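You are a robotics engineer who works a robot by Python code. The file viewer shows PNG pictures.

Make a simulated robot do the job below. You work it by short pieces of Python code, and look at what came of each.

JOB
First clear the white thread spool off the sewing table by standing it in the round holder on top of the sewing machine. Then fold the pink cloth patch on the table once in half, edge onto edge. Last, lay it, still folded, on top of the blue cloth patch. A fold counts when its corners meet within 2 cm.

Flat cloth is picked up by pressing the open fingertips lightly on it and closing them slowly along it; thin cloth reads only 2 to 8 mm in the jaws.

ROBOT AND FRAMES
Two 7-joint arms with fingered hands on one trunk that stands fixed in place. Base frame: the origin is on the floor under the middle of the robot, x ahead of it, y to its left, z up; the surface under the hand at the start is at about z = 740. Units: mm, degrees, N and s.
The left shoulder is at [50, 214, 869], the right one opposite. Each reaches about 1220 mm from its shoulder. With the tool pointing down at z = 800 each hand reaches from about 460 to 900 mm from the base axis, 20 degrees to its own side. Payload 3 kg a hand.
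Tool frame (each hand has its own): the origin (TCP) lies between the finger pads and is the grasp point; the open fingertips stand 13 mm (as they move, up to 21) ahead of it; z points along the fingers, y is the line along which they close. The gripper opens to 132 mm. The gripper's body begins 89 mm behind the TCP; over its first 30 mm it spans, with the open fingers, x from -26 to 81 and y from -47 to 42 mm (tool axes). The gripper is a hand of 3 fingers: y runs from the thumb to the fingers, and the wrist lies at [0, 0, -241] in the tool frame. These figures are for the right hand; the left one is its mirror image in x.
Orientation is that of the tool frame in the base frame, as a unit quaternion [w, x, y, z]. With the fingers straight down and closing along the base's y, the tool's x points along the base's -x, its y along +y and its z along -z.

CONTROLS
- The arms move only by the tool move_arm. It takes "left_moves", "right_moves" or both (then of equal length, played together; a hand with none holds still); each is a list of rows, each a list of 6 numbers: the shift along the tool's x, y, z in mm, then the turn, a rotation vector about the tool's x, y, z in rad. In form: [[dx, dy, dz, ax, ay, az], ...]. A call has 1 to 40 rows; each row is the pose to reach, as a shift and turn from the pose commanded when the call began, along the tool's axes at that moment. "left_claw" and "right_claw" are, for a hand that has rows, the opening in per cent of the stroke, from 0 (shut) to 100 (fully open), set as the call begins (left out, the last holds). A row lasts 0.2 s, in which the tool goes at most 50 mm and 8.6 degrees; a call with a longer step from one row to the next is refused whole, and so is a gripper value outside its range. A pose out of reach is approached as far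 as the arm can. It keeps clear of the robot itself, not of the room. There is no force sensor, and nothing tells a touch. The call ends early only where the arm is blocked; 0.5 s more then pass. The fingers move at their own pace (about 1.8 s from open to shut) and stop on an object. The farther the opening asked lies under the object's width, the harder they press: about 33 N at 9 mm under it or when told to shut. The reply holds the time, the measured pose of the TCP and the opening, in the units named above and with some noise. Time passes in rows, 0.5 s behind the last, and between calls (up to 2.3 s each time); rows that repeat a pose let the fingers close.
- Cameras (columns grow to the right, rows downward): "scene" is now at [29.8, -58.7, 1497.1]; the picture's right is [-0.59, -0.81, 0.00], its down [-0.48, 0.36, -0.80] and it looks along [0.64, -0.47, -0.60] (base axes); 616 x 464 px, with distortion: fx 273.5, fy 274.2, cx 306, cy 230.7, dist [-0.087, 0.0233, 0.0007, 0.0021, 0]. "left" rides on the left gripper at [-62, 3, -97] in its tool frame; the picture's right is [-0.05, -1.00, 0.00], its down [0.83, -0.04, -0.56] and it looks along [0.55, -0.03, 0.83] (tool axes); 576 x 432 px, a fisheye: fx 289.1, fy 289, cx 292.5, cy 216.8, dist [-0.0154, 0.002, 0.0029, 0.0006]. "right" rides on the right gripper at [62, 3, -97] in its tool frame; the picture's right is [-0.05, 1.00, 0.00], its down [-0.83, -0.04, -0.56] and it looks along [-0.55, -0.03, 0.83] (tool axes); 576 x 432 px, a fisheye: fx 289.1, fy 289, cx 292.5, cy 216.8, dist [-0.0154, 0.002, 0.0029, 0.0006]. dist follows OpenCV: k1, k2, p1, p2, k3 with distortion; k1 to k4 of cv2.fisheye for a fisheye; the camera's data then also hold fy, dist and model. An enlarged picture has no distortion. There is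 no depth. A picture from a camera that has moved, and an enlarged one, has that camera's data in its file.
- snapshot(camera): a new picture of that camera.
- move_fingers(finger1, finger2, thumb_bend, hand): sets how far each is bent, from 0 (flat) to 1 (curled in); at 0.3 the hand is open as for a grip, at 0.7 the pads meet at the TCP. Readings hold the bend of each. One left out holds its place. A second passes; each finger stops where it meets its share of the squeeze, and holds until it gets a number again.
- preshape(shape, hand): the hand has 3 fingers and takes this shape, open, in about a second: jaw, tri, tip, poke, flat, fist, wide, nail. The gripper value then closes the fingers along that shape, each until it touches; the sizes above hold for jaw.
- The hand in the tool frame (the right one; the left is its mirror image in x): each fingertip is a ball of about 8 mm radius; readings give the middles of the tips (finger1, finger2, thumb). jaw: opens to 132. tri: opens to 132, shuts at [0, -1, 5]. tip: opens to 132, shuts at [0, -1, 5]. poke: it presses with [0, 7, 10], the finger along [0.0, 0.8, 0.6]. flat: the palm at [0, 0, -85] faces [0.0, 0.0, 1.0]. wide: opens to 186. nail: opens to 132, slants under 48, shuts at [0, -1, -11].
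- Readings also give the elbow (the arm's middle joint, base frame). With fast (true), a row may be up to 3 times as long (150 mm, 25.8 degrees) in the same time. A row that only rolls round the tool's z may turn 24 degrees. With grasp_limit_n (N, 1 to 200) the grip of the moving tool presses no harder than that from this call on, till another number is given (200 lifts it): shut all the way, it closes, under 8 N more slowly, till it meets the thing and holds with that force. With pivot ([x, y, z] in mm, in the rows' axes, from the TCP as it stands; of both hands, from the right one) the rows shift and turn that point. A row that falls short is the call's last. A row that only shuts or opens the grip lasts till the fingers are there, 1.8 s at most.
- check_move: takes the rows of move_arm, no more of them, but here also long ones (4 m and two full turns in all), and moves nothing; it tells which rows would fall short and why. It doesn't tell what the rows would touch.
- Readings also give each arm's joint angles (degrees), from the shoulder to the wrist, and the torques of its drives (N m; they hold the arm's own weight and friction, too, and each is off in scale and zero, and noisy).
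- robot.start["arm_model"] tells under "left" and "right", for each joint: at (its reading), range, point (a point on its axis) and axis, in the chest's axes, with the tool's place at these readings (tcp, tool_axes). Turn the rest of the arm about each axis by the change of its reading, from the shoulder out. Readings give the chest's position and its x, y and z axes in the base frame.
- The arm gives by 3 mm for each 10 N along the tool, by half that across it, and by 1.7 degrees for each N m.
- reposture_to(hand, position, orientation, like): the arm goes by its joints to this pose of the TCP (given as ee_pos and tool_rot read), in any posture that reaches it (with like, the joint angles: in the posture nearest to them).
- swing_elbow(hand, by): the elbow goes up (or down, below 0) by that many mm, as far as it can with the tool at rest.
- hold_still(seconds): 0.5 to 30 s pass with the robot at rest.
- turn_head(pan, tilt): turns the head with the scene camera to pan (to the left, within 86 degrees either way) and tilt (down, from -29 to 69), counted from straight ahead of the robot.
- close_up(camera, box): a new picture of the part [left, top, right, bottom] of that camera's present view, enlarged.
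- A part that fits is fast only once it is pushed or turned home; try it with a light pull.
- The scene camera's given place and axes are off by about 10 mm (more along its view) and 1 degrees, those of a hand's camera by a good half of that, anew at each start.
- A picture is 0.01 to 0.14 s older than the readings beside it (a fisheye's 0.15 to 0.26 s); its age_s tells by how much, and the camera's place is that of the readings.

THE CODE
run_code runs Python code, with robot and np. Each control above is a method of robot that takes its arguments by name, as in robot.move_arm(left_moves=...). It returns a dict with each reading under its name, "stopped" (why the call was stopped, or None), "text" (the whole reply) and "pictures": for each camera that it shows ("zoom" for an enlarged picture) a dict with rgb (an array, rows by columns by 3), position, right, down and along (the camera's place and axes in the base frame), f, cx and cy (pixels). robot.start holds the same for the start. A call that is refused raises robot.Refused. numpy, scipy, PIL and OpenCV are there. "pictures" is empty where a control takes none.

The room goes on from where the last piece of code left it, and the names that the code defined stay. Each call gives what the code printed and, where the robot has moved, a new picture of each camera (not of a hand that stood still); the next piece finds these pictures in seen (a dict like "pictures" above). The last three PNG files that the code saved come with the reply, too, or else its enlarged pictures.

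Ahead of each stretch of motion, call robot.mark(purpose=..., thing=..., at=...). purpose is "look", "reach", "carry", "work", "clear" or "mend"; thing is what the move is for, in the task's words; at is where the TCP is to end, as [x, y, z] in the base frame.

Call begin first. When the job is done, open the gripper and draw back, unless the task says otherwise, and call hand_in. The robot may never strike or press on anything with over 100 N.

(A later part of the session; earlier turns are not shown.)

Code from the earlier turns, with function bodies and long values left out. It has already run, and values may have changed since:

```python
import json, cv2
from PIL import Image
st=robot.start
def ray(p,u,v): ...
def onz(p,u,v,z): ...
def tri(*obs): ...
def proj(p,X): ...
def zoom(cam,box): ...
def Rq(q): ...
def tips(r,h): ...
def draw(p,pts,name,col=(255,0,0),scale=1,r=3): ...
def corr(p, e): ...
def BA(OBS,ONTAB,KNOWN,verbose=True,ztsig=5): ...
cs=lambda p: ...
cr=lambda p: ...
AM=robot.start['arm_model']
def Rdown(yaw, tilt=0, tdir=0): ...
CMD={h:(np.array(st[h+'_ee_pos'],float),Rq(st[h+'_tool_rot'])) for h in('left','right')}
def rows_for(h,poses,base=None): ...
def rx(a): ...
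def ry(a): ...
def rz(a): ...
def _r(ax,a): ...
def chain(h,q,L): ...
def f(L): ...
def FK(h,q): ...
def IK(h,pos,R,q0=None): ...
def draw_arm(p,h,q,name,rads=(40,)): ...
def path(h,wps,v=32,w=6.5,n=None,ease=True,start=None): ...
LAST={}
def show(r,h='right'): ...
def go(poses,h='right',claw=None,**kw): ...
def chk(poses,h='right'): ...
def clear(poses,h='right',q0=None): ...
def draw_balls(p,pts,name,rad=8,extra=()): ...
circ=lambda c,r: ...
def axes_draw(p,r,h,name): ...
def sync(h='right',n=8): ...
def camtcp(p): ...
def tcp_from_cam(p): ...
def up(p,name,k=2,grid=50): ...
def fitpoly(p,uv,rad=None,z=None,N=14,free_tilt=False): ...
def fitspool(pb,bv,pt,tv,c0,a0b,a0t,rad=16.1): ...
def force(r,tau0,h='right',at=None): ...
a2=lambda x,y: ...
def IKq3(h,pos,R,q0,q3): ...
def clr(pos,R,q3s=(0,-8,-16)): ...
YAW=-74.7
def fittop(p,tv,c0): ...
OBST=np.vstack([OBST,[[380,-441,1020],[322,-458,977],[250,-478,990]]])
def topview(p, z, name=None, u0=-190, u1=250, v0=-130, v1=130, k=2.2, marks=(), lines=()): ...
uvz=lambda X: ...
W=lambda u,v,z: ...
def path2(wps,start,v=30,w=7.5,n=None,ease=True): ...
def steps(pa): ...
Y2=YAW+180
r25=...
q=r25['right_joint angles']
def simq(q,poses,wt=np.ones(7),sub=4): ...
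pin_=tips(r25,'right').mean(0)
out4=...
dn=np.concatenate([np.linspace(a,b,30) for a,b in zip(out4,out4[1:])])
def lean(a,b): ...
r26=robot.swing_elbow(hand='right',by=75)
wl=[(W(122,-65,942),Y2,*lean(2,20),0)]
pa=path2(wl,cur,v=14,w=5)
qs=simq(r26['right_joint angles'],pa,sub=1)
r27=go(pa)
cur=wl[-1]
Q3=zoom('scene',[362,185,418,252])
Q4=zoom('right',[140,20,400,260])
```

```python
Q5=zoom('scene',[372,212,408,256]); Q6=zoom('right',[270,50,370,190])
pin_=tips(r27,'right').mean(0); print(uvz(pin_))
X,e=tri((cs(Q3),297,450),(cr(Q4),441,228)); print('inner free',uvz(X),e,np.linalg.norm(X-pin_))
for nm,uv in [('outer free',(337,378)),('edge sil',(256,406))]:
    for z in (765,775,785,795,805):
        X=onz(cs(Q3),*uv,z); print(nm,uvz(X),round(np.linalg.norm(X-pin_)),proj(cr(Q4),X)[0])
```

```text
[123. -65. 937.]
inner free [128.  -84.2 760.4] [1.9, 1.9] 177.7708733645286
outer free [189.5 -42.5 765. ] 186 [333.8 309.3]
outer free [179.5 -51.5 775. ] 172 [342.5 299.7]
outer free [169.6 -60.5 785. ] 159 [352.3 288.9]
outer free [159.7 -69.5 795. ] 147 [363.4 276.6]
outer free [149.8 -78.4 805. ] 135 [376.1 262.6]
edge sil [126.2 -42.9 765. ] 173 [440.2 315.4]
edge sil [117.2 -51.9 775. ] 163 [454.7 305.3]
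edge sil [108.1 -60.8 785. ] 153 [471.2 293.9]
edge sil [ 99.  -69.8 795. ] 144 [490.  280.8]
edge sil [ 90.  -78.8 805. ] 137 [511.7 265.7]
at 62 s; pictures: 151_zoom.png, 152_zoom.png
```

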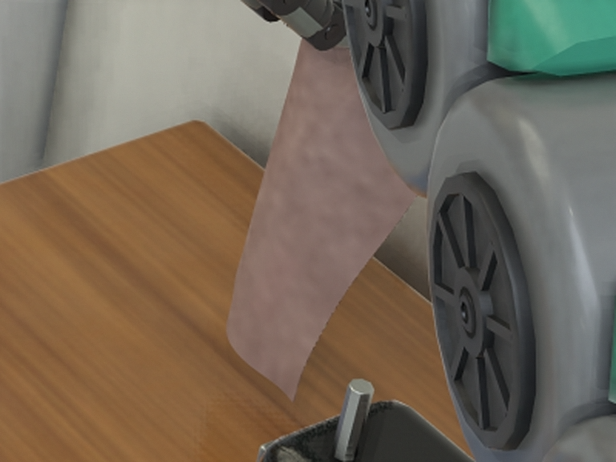

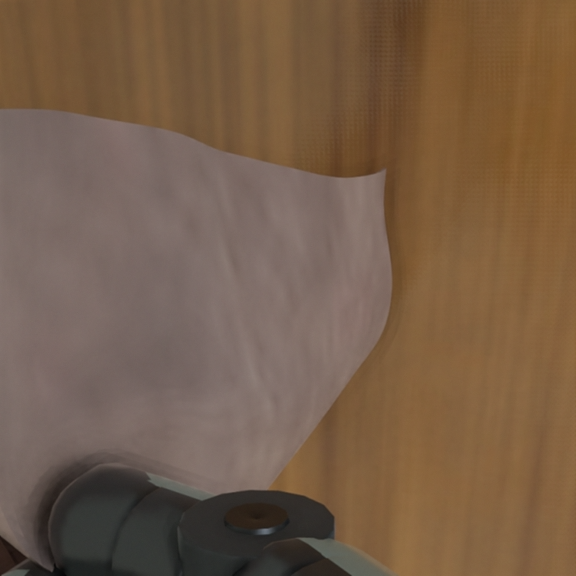

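```python
def qclear(q):
    pts=FK('right',q)[2]; dense=np.concatenate([np.linspace(pts[i],pts[i+1],5) for i in range(3,len(pts)-1)])
    D=np.linalg.norm(dense[:,None]-OBST[None],axis=2)
    lp=FK('left',AM['left']['at']); ld=np.vstack([lp[2][5:],lp[0]+[0,0,100],tips(st,'left'),[474,-119,1244]])
    return f"q {np.round(q,1).tolist()} mach {D[:,:-3].min():.0f} spool {D[:,-3].min():.0f} wall {((dense-[1020,-556,0])@np.array([-0.276,0.961,0])).min():.0f} left {np.linalg.norm(dense[:,None]-ld[None],axis=2).min():.0f}"
wd=[(W(108,-60,905),Y2+4,*lean(2,19),0),(W(62,-42,850),Y2+4,*lean(2,16),0),(W(12,-28,806),Y2,*lean(2,10),0)]
pa=path2(wd,cur,v=15,w=5); print(len(pa),steps(pa))
wr=[(W(40,-27,798),Y2,*lean(3,13),0),(W(68,-26,780),Y2,*lean(3,16),0),(W(80,-26,762),Y2,*lean(3,16),0)]
pb=path2(wr,wd[-1],v=13,w=5)
q=r27['right_joint angles']
for q3 in (-12.3,-5,0):
    q0,_=IKq3('right',*CMD['right'],q,q3); print('start',q3,FK('right',q0)[2][9])
    qs=simq(q0,pa+pb,sub=1)
    for i in (len(pa)//2,len(pa)-1,len(pa)+len(pb)-1): print('  ',qclear(qs[i]))
```

```text
15 (np.float64(13.625118960343992), np.float64(1.7215271226391877))
start -12.3 [ 539.3 -352.3 1210.2]
   q [31.5, 23.8, -14.2, 3.6, -6.5, 28.2, -112.9] mach 196 spool 179 wall 217 left 193
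   q [29.3, 24.9, -14.3, 4.0, -1.8, 27.6, -106.4] mach 172 spool 172 wall 257 left 183
   q [30.1, 27.4, -13.3, 2.8, -10.8, 26.1, -107.3] mach 118 spool 137 wall 208 left 204
start -5 [ 543.2 -337.1 1226.6]
   q [19.2, 22.8, -6.0, 5.9, -10.5, 26.3, -115.6] mach 214 spool 211 wall 217 left 164
   q [16.1, 23.9, -5.5, 6.3, -5.3, 25.8, -110.0] mach 192 spool 208 wall 257 left 150
   q [18.5, 26.2, -5.4, 5.0, -11.9, 24.1, -110.3] mach 139 spool 173 wall 208 left 169
start 0 [ 545.8 -328.6 1228.8]
   q [11.3, 22.7, -0.7, 6.4, -14.1, 25.9, -117.4] mach 218 spool 225 wall 217 left 146
   q [8.1, 23.8, 0.2, 6.7, -8.7, 25.4, -112.0] mach 196 spool 224 wall 257 left 131
   q [10.4, 26.1, 0.2, 5.3, -13.8, 23.7, -112.8] mach 144 spool 191 wall 208 left 146
at 62 s; pictures: none, as the robot has not moved
```

```python
robot.mark(purpose='work',thing='pink cloth patch',at=wd[-1][0].tolist())
r28=go(pa); cur=wd[-1]
Q3=zoom('scene',[335,215,405,275]); Q4=zoom('right',[20,0,400,300])
```

```text
t 65.7 stopped None pos [827.8, -375.4, 808.5] cmd [ 828.2 -376.5  806. ] rot err [0.1, 0.14, 0.27]
 width 0.1 tips [[12.3, 2.1, 6.7], [-11.7, 5.0, 5.2], [0.1, -5.8, 4.4]] bend [0.72, 0.71, 0.7]
 tips base [[815.9, -377.8, 801.1], [838.2, -368.3, 802.9], [829.6, -381.6, 805.2]]
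 q [28.6, 24.7, -13.9, 4.2, -1.6, 27.5, -106.9] tau [-0.12, -21.77, 1.77, -4.51, -0.2, 0.02, -0.02]
at 66 s; pictures: scene, right, 154_zoom.png, 155_zoom.png
```

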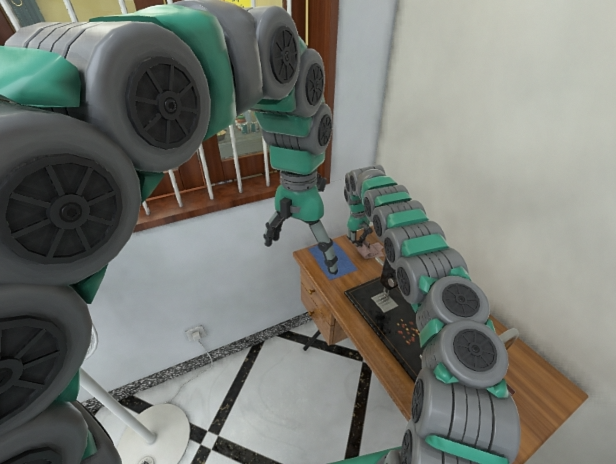

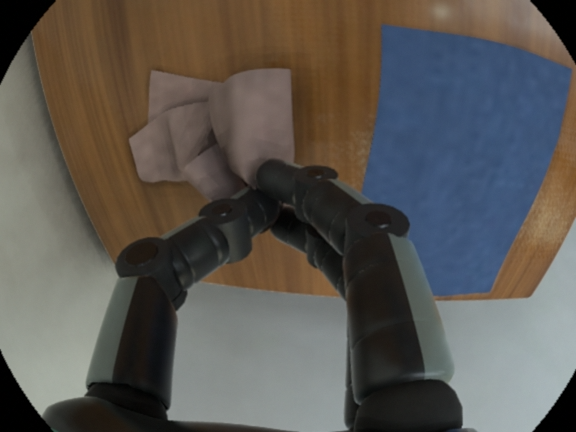

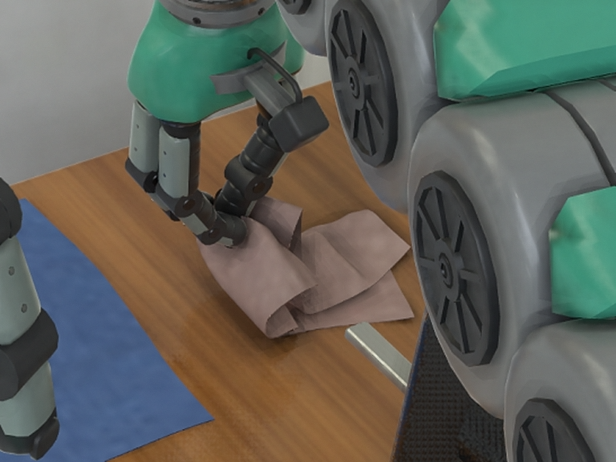

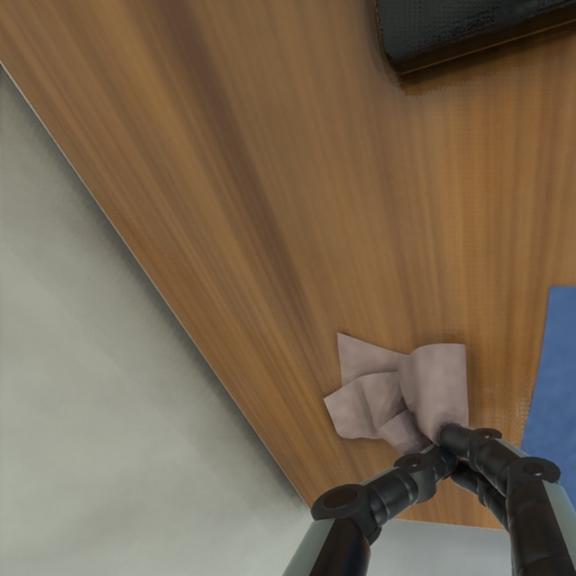

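```python
Q5=zoom('right',[110,45,310,225]); Q6=zoom('scene',[352,232,388,268])
topview(cr(seen['right']),741,'a.png',u0=-80,u1=240,v0=-140,v1=110,k=2.6); Image.fromarray(Q5['rgb']).save('b.png'); Image.fromarray(Q6['rgb']).save('c.png')
```

```text
at 66 s; pictures: a.png, b.png, c.png
```

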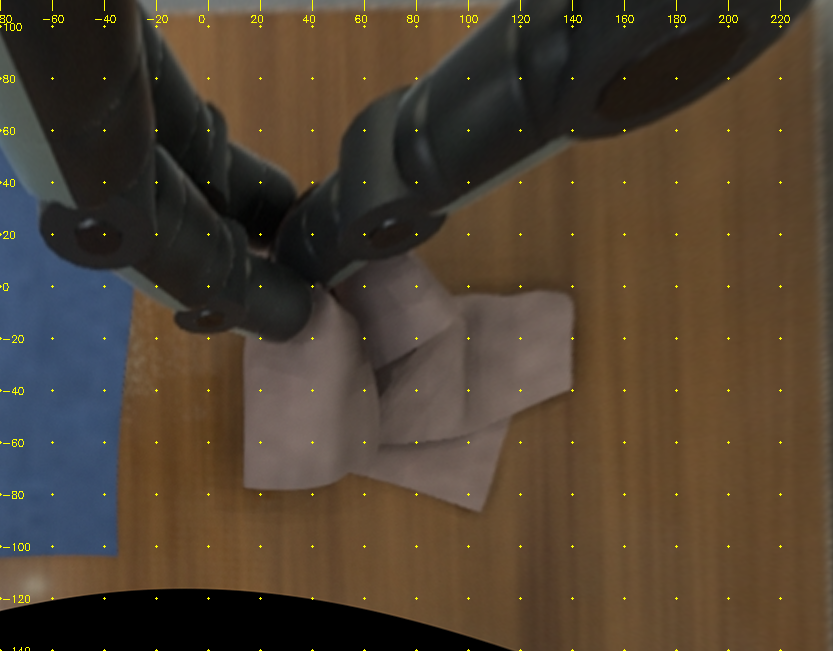

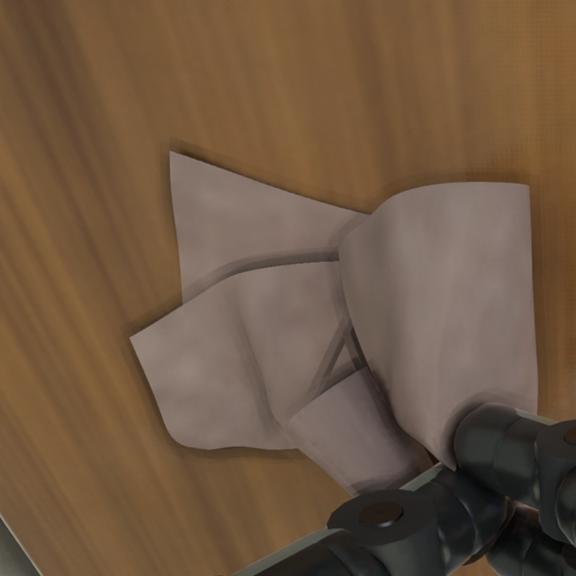

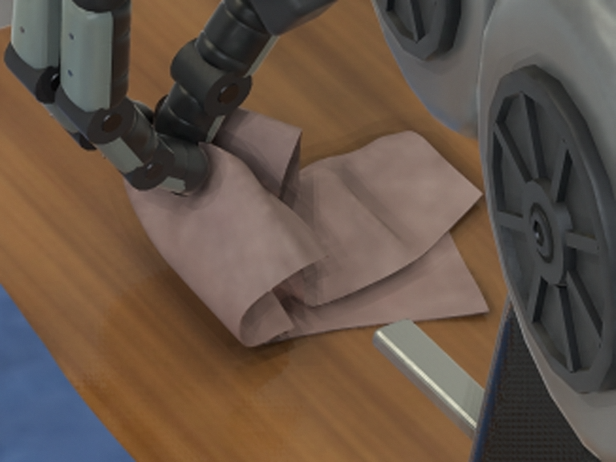

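```python
wl=[(W(50,-50,865),Y2+8,*lean(2,14),0),(W(100,-78,930),Y2+22,*lean(1,17),0),(W(120,-88,950),Y2+30,*lean(0,18),0)]
pa=path2(wl,cur,v=22,w=6); print(len(pa),steps(pa))
wd=[(W(104,-82,905),Y2+30,*lean(0,18),0),(W(70,-70,858),Y2+28,*lean(0,16),0),(W(18,-51,806),Y2+20,*lean(0,10),0)]
pb=path2(wd,wl[-1],v=15,w=5)
qs=simq(r28['right_joint angles'],pa+pb,sub=1)
for i in (len(pa)//2,len(pa)-1,len(pa)+len(pb)//2,len(pa)+len(pb)-1): print('  ',qclear(qs[i]))
```

```text
11 (np.float64(20.397469689163064), np.float64(4.686621232579149))
   q [32.8, 22.5, -14.4, 4.1, -3.0, 28.8, -122.9] mach 223 spool 194 wall 218 left 196
   q [36.6, 23.1, -14.4, 0.7, -6.6, 32.7, -145.4] mach 221 spool 177 wall 174 left 217
   q [35.9, 22.8, -16.6, 4.6, -3.8, 28.2, -137.6] mach 206 spool 185 wall 214 left 201
   q [32.8, 24.2, -16.2, 4.7, -0.4, 27.7, -126.6] mach 176 spool 174 wall 251 left 191
at 66 s; pictures: none, as the robot has not moved
```

```python
robot.mark(purpose='mend',thing='pink cloth patch',at=wl[-1][0].tolist())
r29=go(pa); cur=wl[-1]
Q3=zoom('scene',[365,195,420,258]); Q4=zoom('right',[140,20,400,260])
```

```text
t 68.5 stopped None pos [799.1, -496.3, 950.2] cmd [ 798.8 -496.5  950. ] rot err [0.13, 0.04, -0.06]
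 width 0.1 tips [[11.2, 0.7, 6.2], [-11.7, 5.0, 5.2], [0.1, -5.8, 4.4]] bend [0.72, 0.71, 0.7]
 tips base [[791.2, -505.4, 945.8], [804.3, -486.5, 942.1], [803.4, -501.5, 947.6]]
 q [36.7, 23.3, -14.5, 0.3, -6.9, 33.1, -145.2] tau [-0.75, -19.87, 2.37, -4.28, -0.74, -0.12, 0.04]
at 69 s; pictures: scene, right, 160_zoom.png, 161_zoom.png
```

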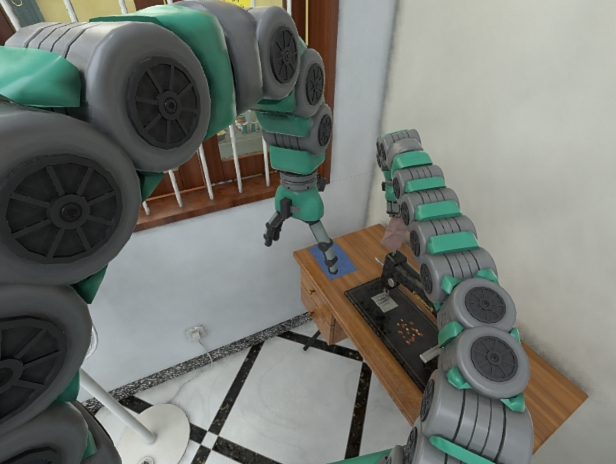

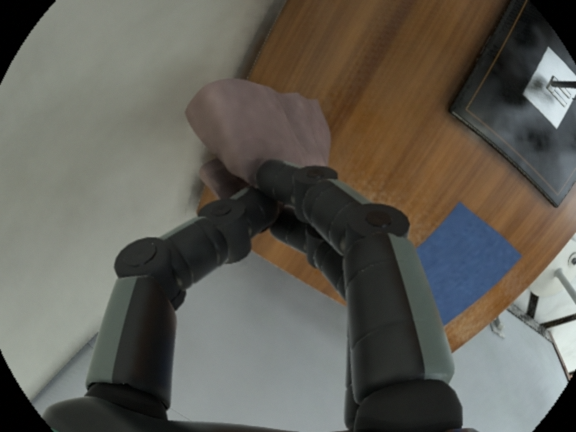

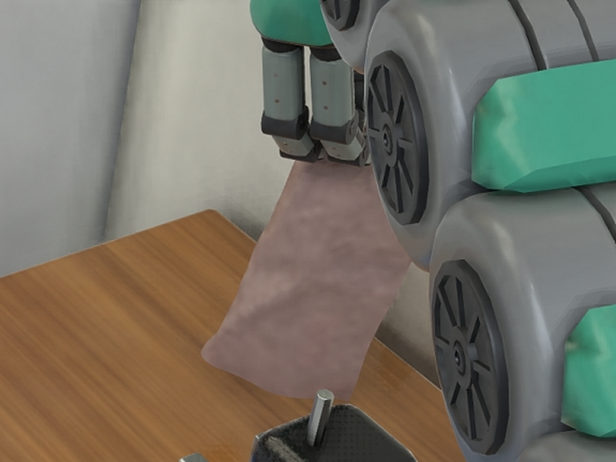

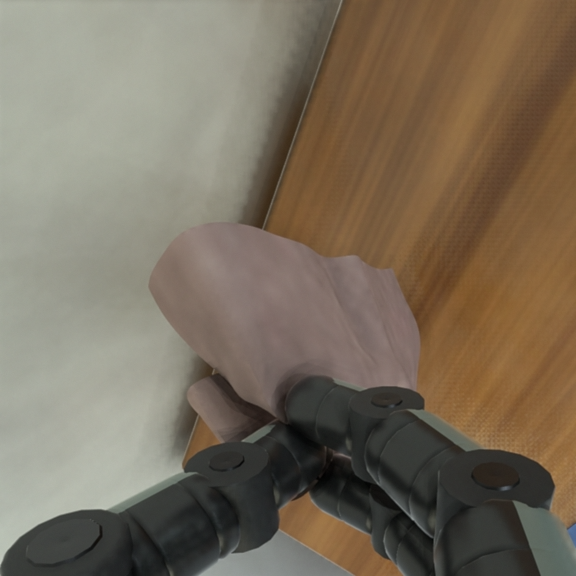

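```python
Q3=zoom('scene',[365,195,420,258]); Q4=zoom('right',[140,20,400,260])
pin_=tips(r29,'right').mean(0); print(uvz(pin_))
```

```text
[121.5 -87.5 945.2]
at 70 s; pictures: 163_zoom.png, 164_zoom.png
```

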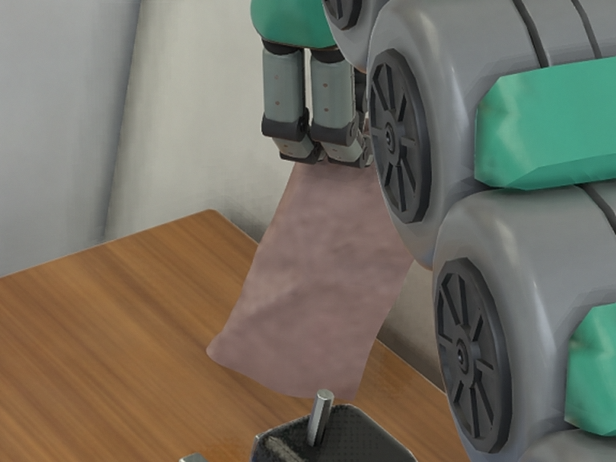

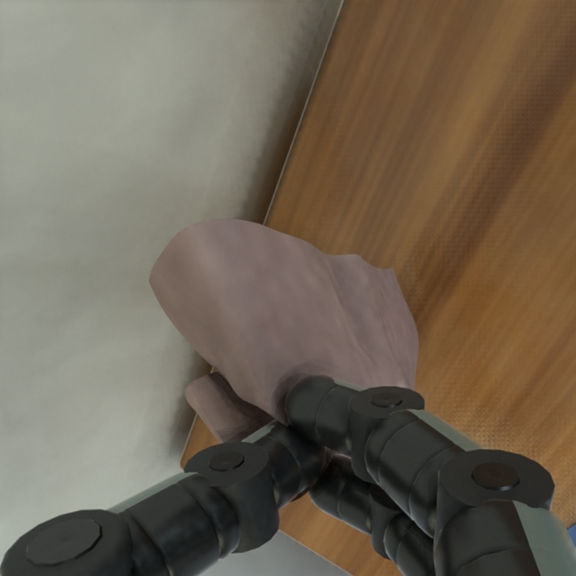

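```python
X,e=tri((cs(Q3),356,403),(cr(Q4),392,268)); print('inner free',uvz(X),e,np.linalg.norm(X-pin_))
out4=np.array([(392,268),(402,295),(415,322),(419,345),(417,370),(414,392)],float)
dn=np.concatenate([np.linspace(a,b,30) for a,b in zip(out4,out4[1:])])
for uv in [(356,403),(310,398),(280,392),(250,378),(225,366),(206,351)]:
    zs=np.arange(750,830,0.5); Xs=np.array([onz(cs(Q3),*uv,z) for z in zs]); pr=proj(cr(Q4),Xs)
    d=np.linalg.norm(pr[:,None]-dn[None],axis=2).min(1); i=d.argmin(); 
    j=np.abs(np.linalg.norm(Xs-pin_,axis=1)-165).argmin()
    print(uv,uvz(Xs[i]),pr[i],d[i].round(1),round(np.linalg.norm(Xs[i]-pin_)),'| by length',uvz(Xs[j]),pr[j])
Q5=zoom('scene',[372,222,408,256]); Q6=zoom('right',[270,70,360,190])
```

```text
inner free [ 154.2 -110.8  773.9] [0.7, 0.7] 175.89759892505506
(356, 403) [ 154.6 -111.4  774. ] [391.7 265.2] 2.8 176 | by length [ 144.1 -120.3  785. ] [413.8 260.3]
(310, 398) [134.2 -97.  774. ] [409.5 309.8] 0.4 172 | by length [ 127.7 -102.8  781. ] [423.4 308. ]
(280, 392) [121.9 -86.1 774.5] [417.6 339.1] 0.5 171 | by length [116.4 -91.2 780.5] [429.4 338.3]
(250, 378) [112.6 -70.9 776.5] [416.5 371.6] 0.3 170 | by length [108.5 -74.8 781. ] [425.1 371.5]
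(225, 366) [105.5 -57.2 777.5] [413.8 398.1] 6.1 171 | by length [100.2 -62.6 783.5] [425.1 398.5]
(206, 351) [ 99.2 -46.7 783. ] [411.9 421.1] 29.2 169 | by length [ 96.  -49.9 786.5] [418.4 421.6]
at 70 s; pictures: 165_zoom.png, 166_zoom.png
```

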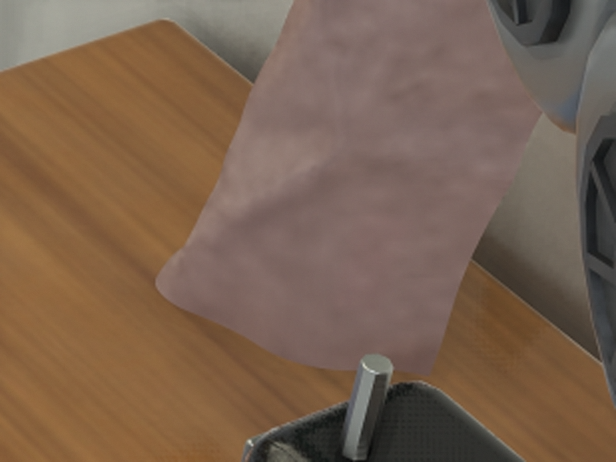

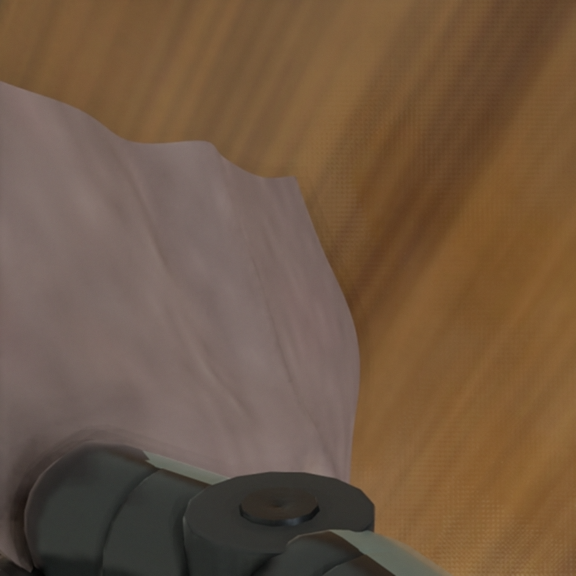

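```python
wd=[(W(103,-78,912),Y2+30,*lean(0,18),0),(W(80,-66,884),Y2+29,*lean(0,17),0),(W(56,-55,858),Y2+27,*lean(0,15),0)]
pb=path2(wd,cur,v=13,w=5); print(len(pb),qclear(simq(r29['right_joint angles'],pb,sub=1)[-1]))
robot.mark(purpose='work',thing='pink cloth patch',at=wd[-1][0].tolist())
r30=go(pb); cur=wd[-1]
Q3=zoom('scene',[345,215,410,272]); Q4=zoom('right',[110,20,370,250])
```

```text
12 q [34.9, 24.1, -16.7, 2.8, -4.6, 29.7, -134.8] mach 193 spool 171 wall 229 left 199
t 73.1 stopped None pos [814.7, -425.2, 860.4] cmd [ 813.7 -426.   858. ] rot err [-0.16, -0.3, 0.35]
 width 0.1 tips [[11.2, 0.7, 6.2], [-11.7, 5.0, 5.2], [0.1, -5.8, 4.4]] bend [0.72, 0.71, 0.7]
 tips base [[806.4, -433.7, 855.5], [820.4, -415.2, 852.9], [818.8, -430.5, 857.5]]
 q [34.4, 23.7, -16.5, 3.3, -4.2, 29.2, -135.0] tau [0.03, -20.59, 2.68, -4.61, -0.58, -0.01, -0.02]
at 73 s; pictures: scene, right, 168_zoom.png, 169_zoom.png
```

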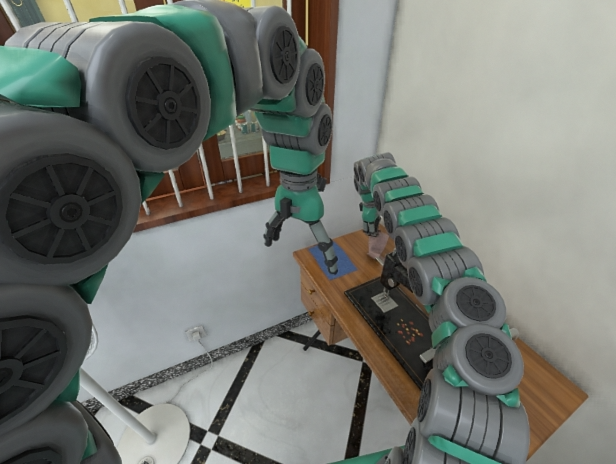

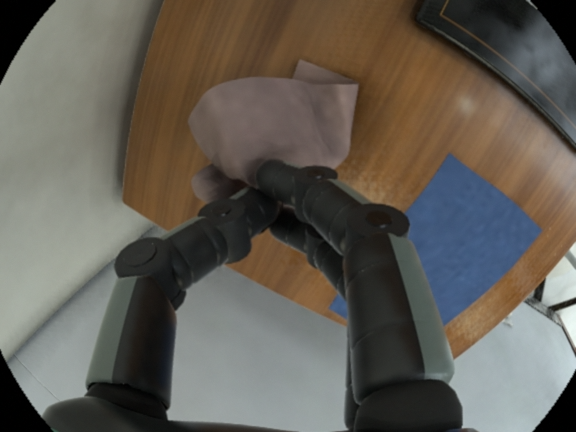

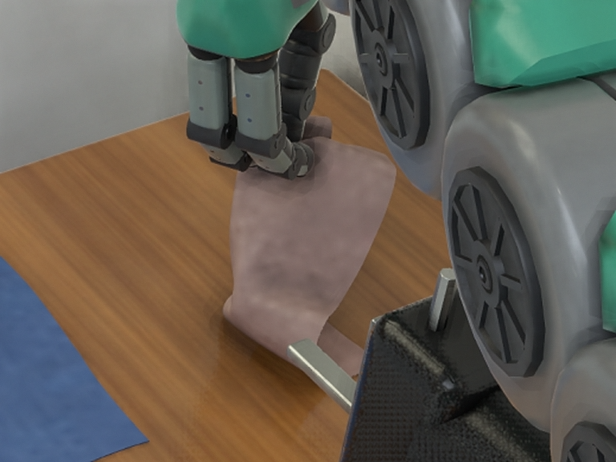

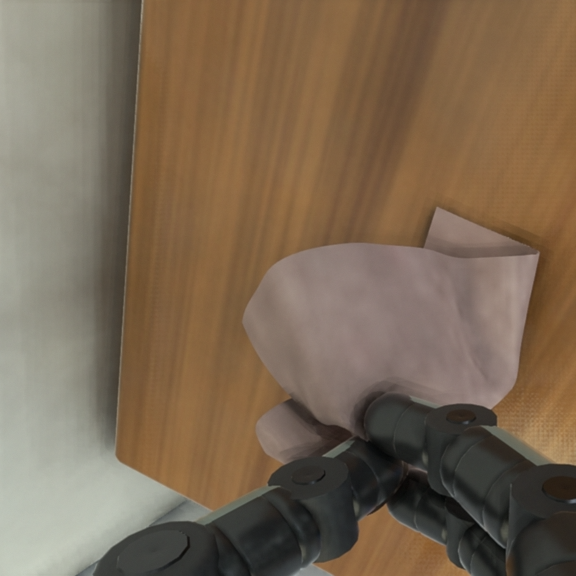

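```python
for n,uv in dict(p2=(437,207),edge=(424,247),fold=(539,253)).items(): print(n,uvz(onz(cr(Q4),*uv,741)))
wd=[(W(28,-44,832),Y2+18,*lean(0,13),0),(W(2,-36,808),Y2+8,*lean(0,10),0)]
pb=path2(wd,cur,v=13,w=5); print(len(pb),qclear(simq(r30['right_joint angles'],pb,sub=1)[-1]))
robot.mark(purpose='work',thing='pink cloth patch',at=wd[-1][0].tolist())
r31=go(pb); cur=wd[-1]
Q3=zoom('scene',[340,222,400,275]); Q4=zoom('right',[110,30,330,240])
```

```text
p2 [  98.7 -107.   741. ]
edge [ 97.3 -91.2 741. ]
fold [  52.  -110.4  741. ]
8 q [29.7, 24.8, -15.1, 3.9, -1.9, 28.5, -113.5] mach 177 spool 175 wall 267 left 181
t 75.4 stopped None pos [817.5, -369.1, 808.2] cmd [ 817.8 -368.9  808. ] rot err [0.12, -0.02, 0.09]
 width 0.1 tips [[12.2, 2.0, 6.6], [-11.7, 5.0, 5.2], [0.1, -5.8, 4.4]] bend [0.72, 0.71, 0.7]
 tips base [[805.8, -373.2, 801.6], [826.5, -360.8, 802.0], [819.9, -375.1, 804.9]]
 q [31.0, 25.0, -15.9, 3.5, -1.7, 28.7, -113.2] tau [-0.09, -21.04, 2.08, -4.12, -0.41, -0.02, -0.06]
at 76 s; pictures: scene, right, 172_zoom.png, 173_zoom.png
```

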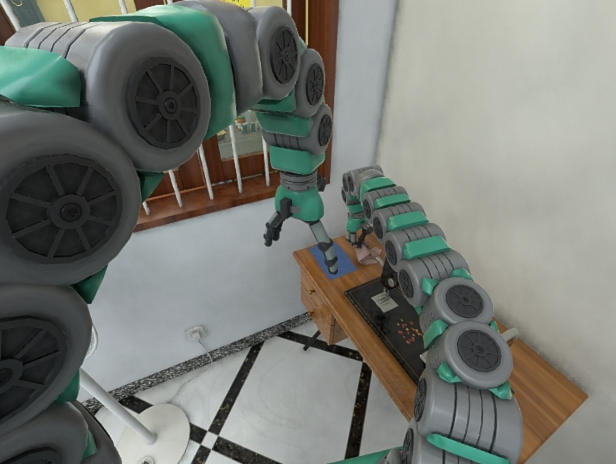

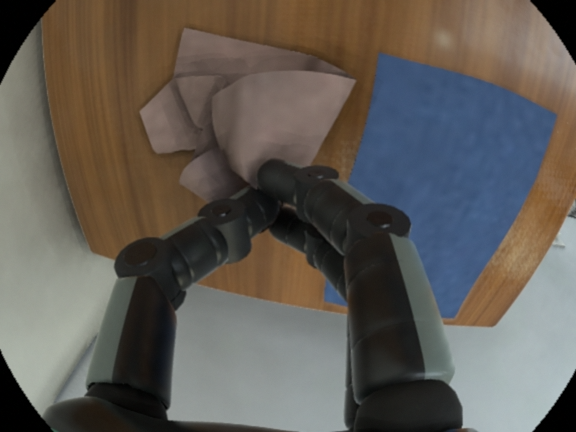

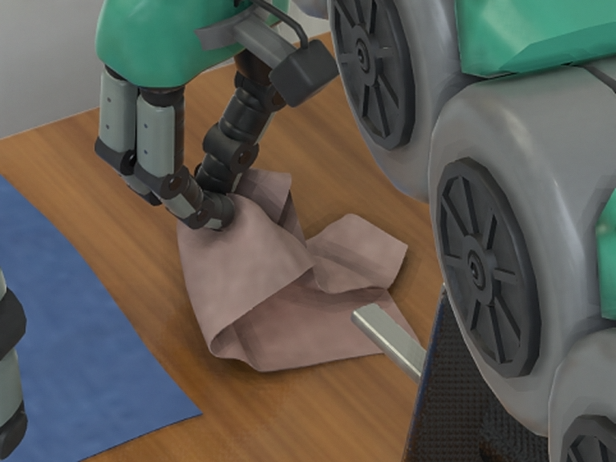

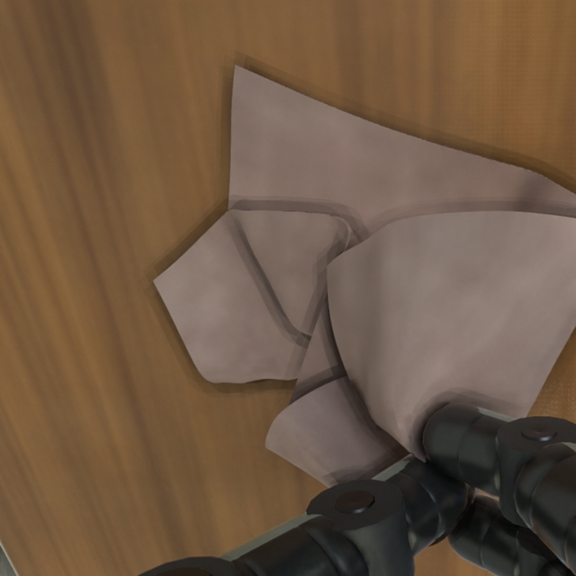

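```python
Q5=zoom('right',[130,55,240,175]); Q6=zoom('scene',[362,238,388,262])
def enh(p,name,k=1.6):
    im=p['rgb'].astype(float); m=im.mean((0,1)); im=np.clip((im-m)*2.2+m+20,0,255).astype(np.uint8)
    Image.fromarray(cv2.resize(im,None,fx=k,fy=k,interpolation=cv2.INTER_CUBIC)).save(name)
topview(cr(seen['right']),741,'a.png',u0=-80,u1=200,v0=-140,v1=80,k=3); enh(Q5,'b.png'); enh(Q6,'c.png')
```

```text
at 76 s; pictures: a.png, b.png, c.png
```

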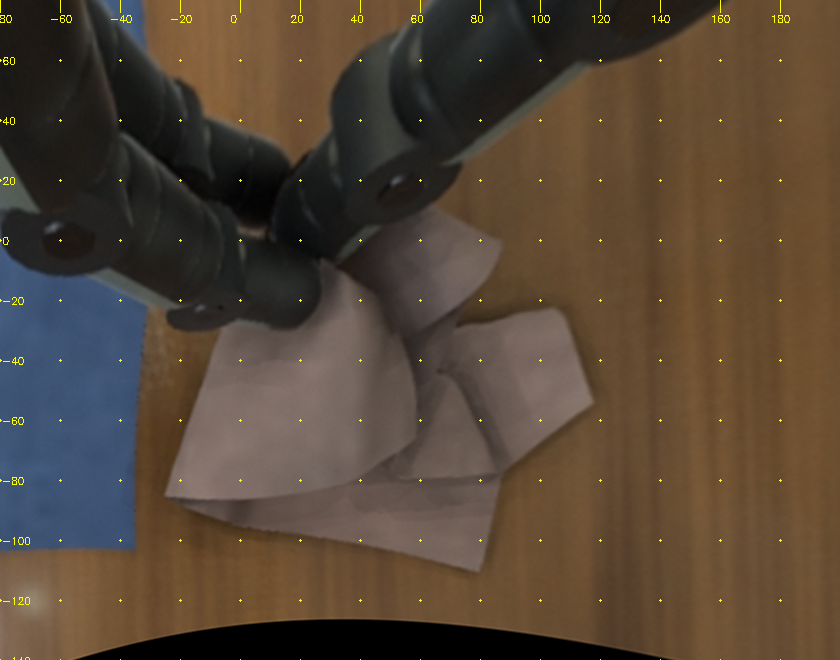

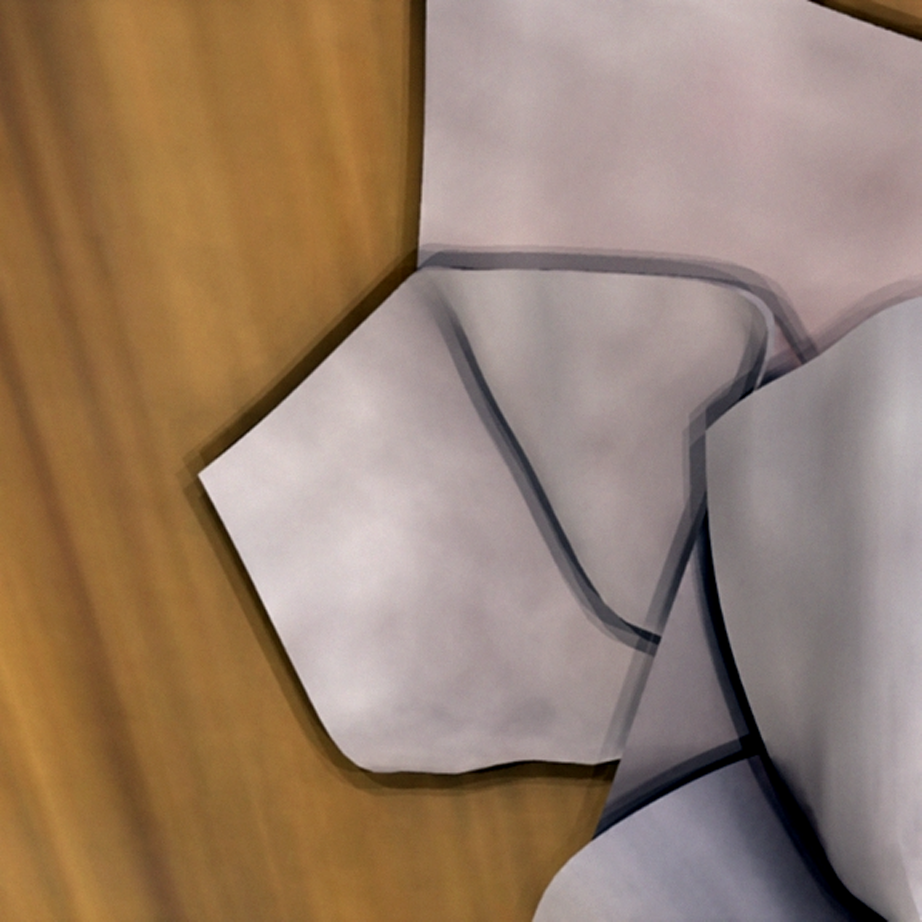

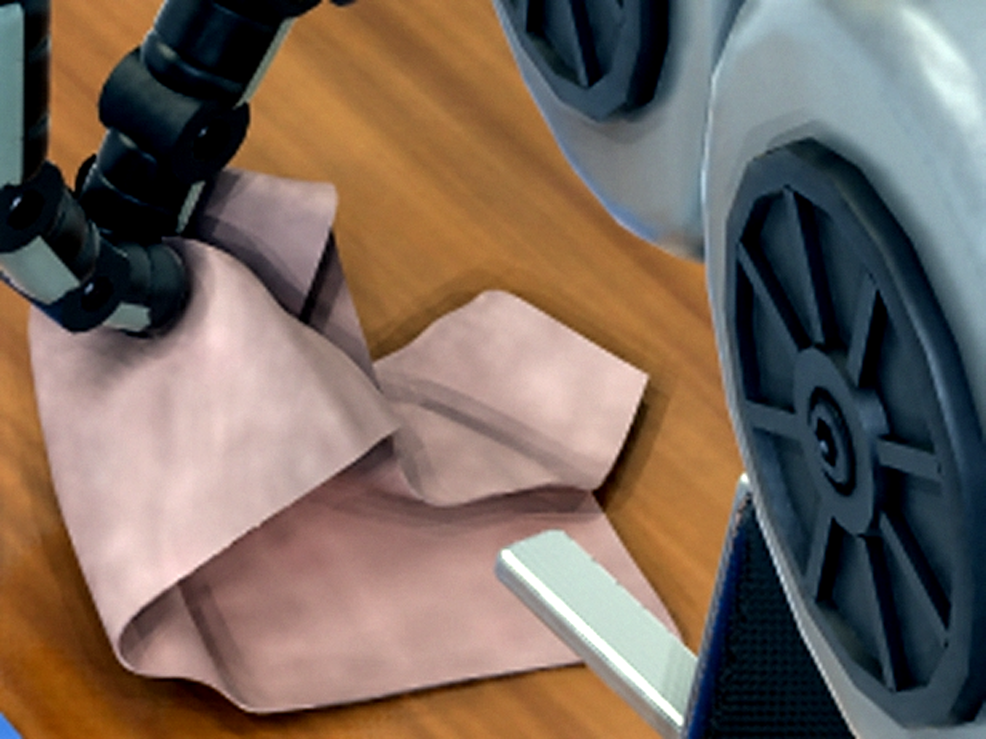

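```python
wl=[(W(40,-52,868),Y2+8,*lean(2,14),0),(W(105,-72,940),Y2+8,*lean(3,18),0),(W(160,-84,944),Y2+8,*lean(3,20),0)]
pa=path2(wl,cur,v=24,w=6); print(len(pa),steps(pa))
wd=[(W(152,-83,908),Y2+8,*lean(2,19),0),(W(75,-76,828),Y2+8,*lean(1,14),0),(W(14,-70,772),Y2+8,*lean(0,6),0),(W(2,-69,762),Y2+8,*lean(0,4),0)]
pb=path2(wd,wl[-1],v=17,w=5); print(len(pb))
qs=simq(r31['right_joint angles'],pa+pb,sub=1)
for i in (len(pa)//2,len(pa)-1,len(pa)+len(pb)//2,len(pa)+len(pb)-1): print('  ',qclear(qs[i]))
print(robot.check_move(right_moves=rows_for('right',pa+pb))['text'])
```

```text
12 (np.float64(22.221127717328212), np.float64(1.375032854737464))
17
   q [34.1, 21.7, -14.9, 4.0, -2.3, 29.1, -119.2] mach 238 spool 203 wall 213 left 200
   q [36.4, 23.5, -12.8, 0.9, -8.2, 30.8, -125.6] mach 213 spool 167 wall 140 left 225
   q [35.2, 22.7, -15.2, 6.0, -2.7, 26.2, -118.9] mach 194 spool 184 wall 197 left 205
   q [33.1, 24.0, -15.6, 7.0, 5.6, 25.5, -117.7] mach 149 spool 173 wall 249 left 195
every row is in reach
right fingertips at the last pose, as now bent (base frame): [[775.0, -381.0, 757.0], [795.0, -368.0, 757.0], [789.0, -383.0, 759.0]]
at 76 s; pictures: scene
```

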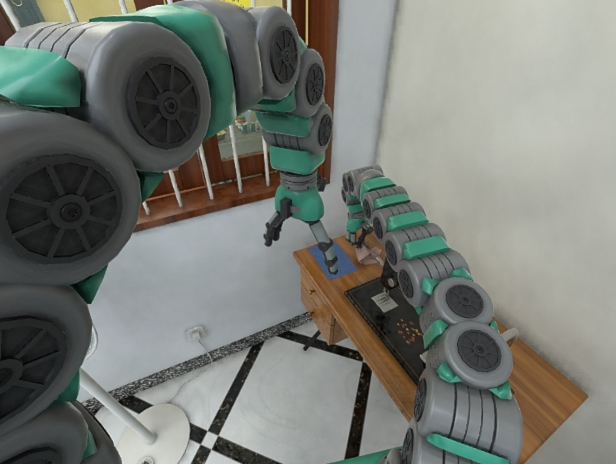

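```python
robot.mark(purpose='mend',thing='pink cloth patch',at=wl[-1][0].tolist())
r32=go(pa); cur=wl[-1]
Q3=zoom('scene',[365,195,425,258]); Q4=zoom('right',[140,20,400,260])
```

```text
t 78.6 stopped None pos [812.4, -534.3, 946.4] cmd [ 813.2 -534.   944. ] rot err [-0.05, 0.02, 0.13]
 width 0.1 tips [[12.2, 2.0, 6.6], [-11.7, 5.0, 5.2], [-0.6, -5.8, 3.7]] bend [0.72, 0.71, 0.7]
 tips base [[801.4, -539.5, 939.5], [822.0, -527.0, 939.8], [815.6, -540.2, 944.9]]
 q [35.9, 23.1, -12.4, 1.5, -7.8, 30.3, -125.9] tau [-0.31, -21.65, 1.74, -4.44, -0.69, -0.09, 0.05]
at 79 s; pictures: scene, right, 180_zoom.png, 181_zoom.png
```

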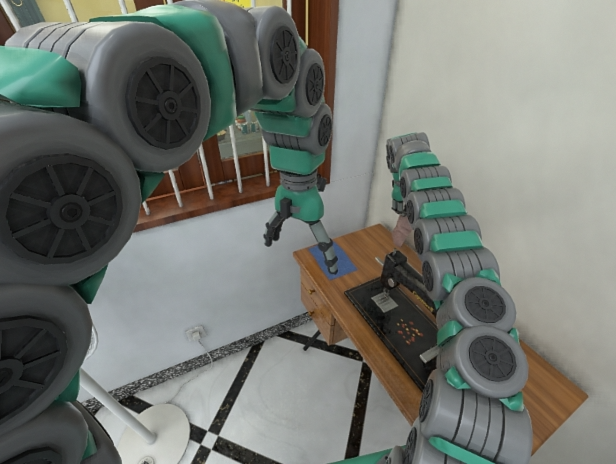

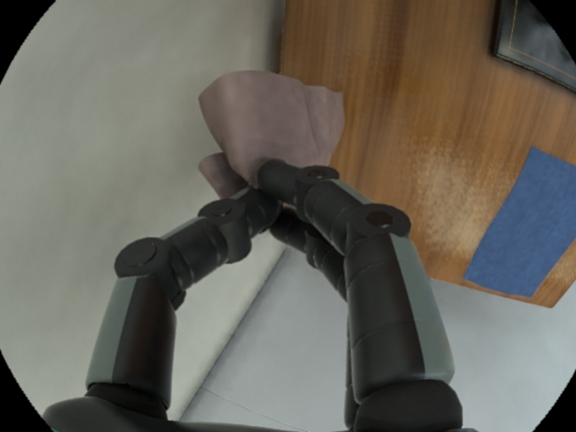

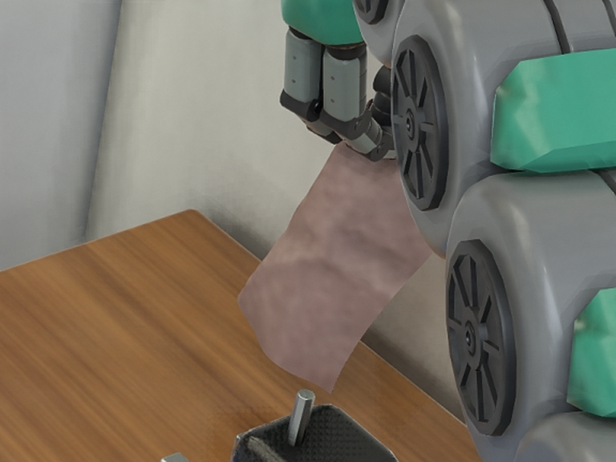

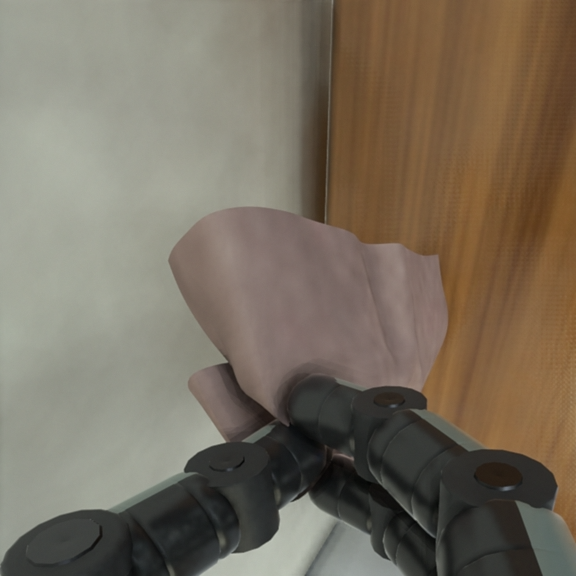

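```python
pb=path2(wd,cur,v=17,w=5)
robot.mark(purpose='mend',thing='pink cloth patch',at=wd[-1][0].tolist())
r33=go(pb); cur=wd[-1]
Q3=zoom('scene',[340,228,405,280]); Q4=zoom('right',[20,20,340,300])
topview(cr(seen['right']),741,'a.png',u0=-60,u1=220,v0=-170,v1=50,k=3); Image.fromarray(Q3['rgb']).save('b.png'); Image.fromarray(Q4['rgb']).save('c.png')
```

```text
t 82.8 stopped None pos [786.5, -375.7, 763.2] cmd [ 786.  -377.6  762. ] rot err [-0.21, -0.24, 0.38]
 width 0.1 tips [[12.2, 2.0, 6.6], [-11.7, 5.0, 5.2], [0.2, -6.2, 3.6]] bend [0.72, 0.71, 0.7]
 tips base [[774.7, -379.2, 756.6], [795.3, -366.8, 757.6], [788.9, -381.7, 760.1]]
 q [32.8, 23.8, -15.5, 7.2, 5.6, 25.3, -117.9] tau [-0.8, -22.15, 2.36, -3.45, -0.07, 0.0, -0.05]
at 83 s; pictures: scene, right, a.png, b.png, c.png
```

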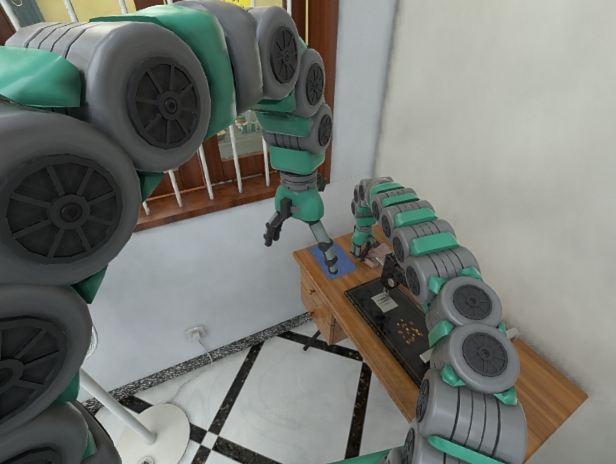

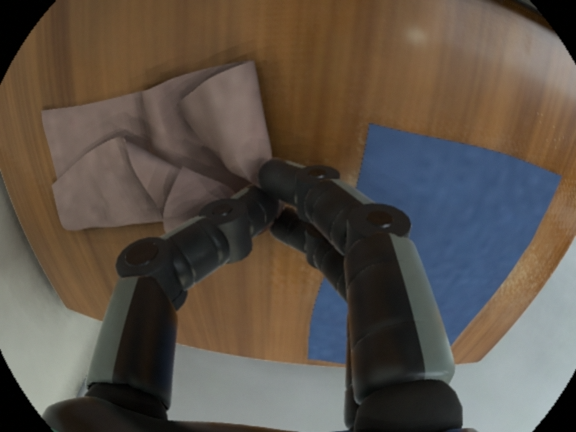

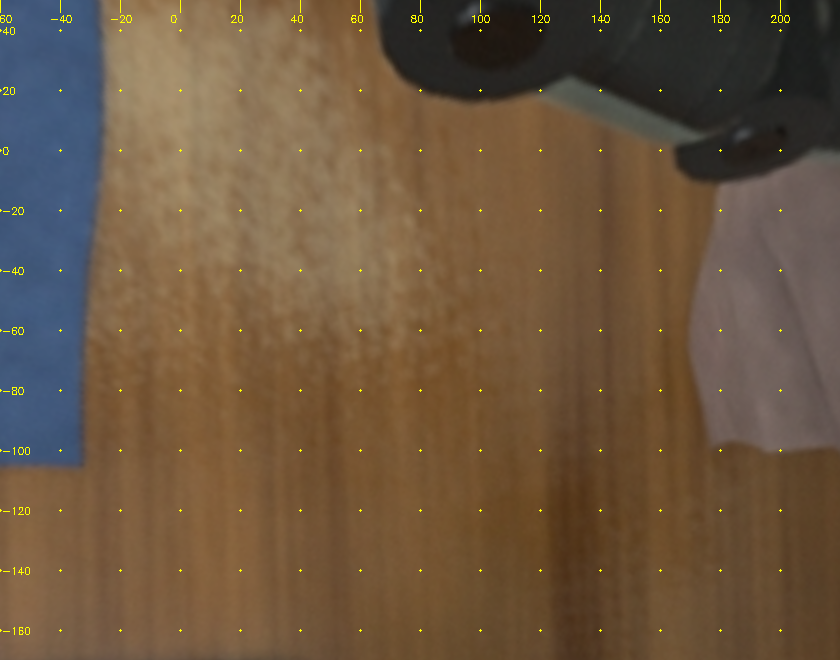

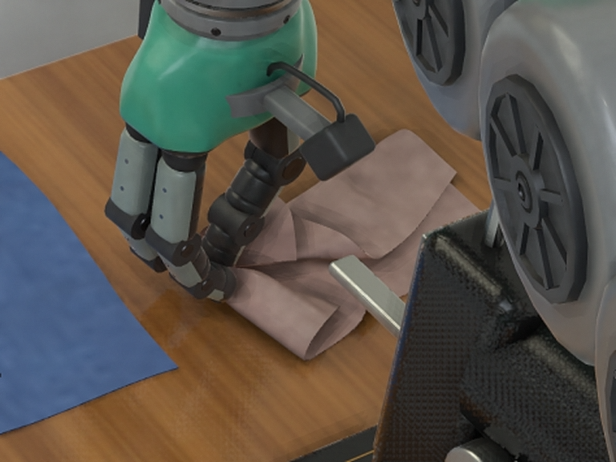

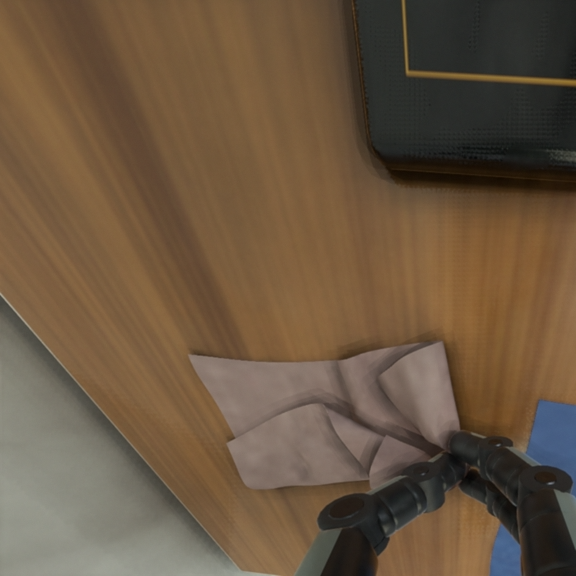

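```python
def snap(c='right'): return robot.snapshot(camera=c)['pictures'][c]
Q5=zoom('right',[35,50,275,250])
topview(cr(Q5),744,'a.png',u0=-40,u1=200,v0=-160,v1=20,k=4); enh(Q5,'b.png'); Q6=zoom('scene',[355,240,395,272]); enh(Q6,'c.png')
```

```text
at 83 s; pictures: a.png, b.png, c.png
```

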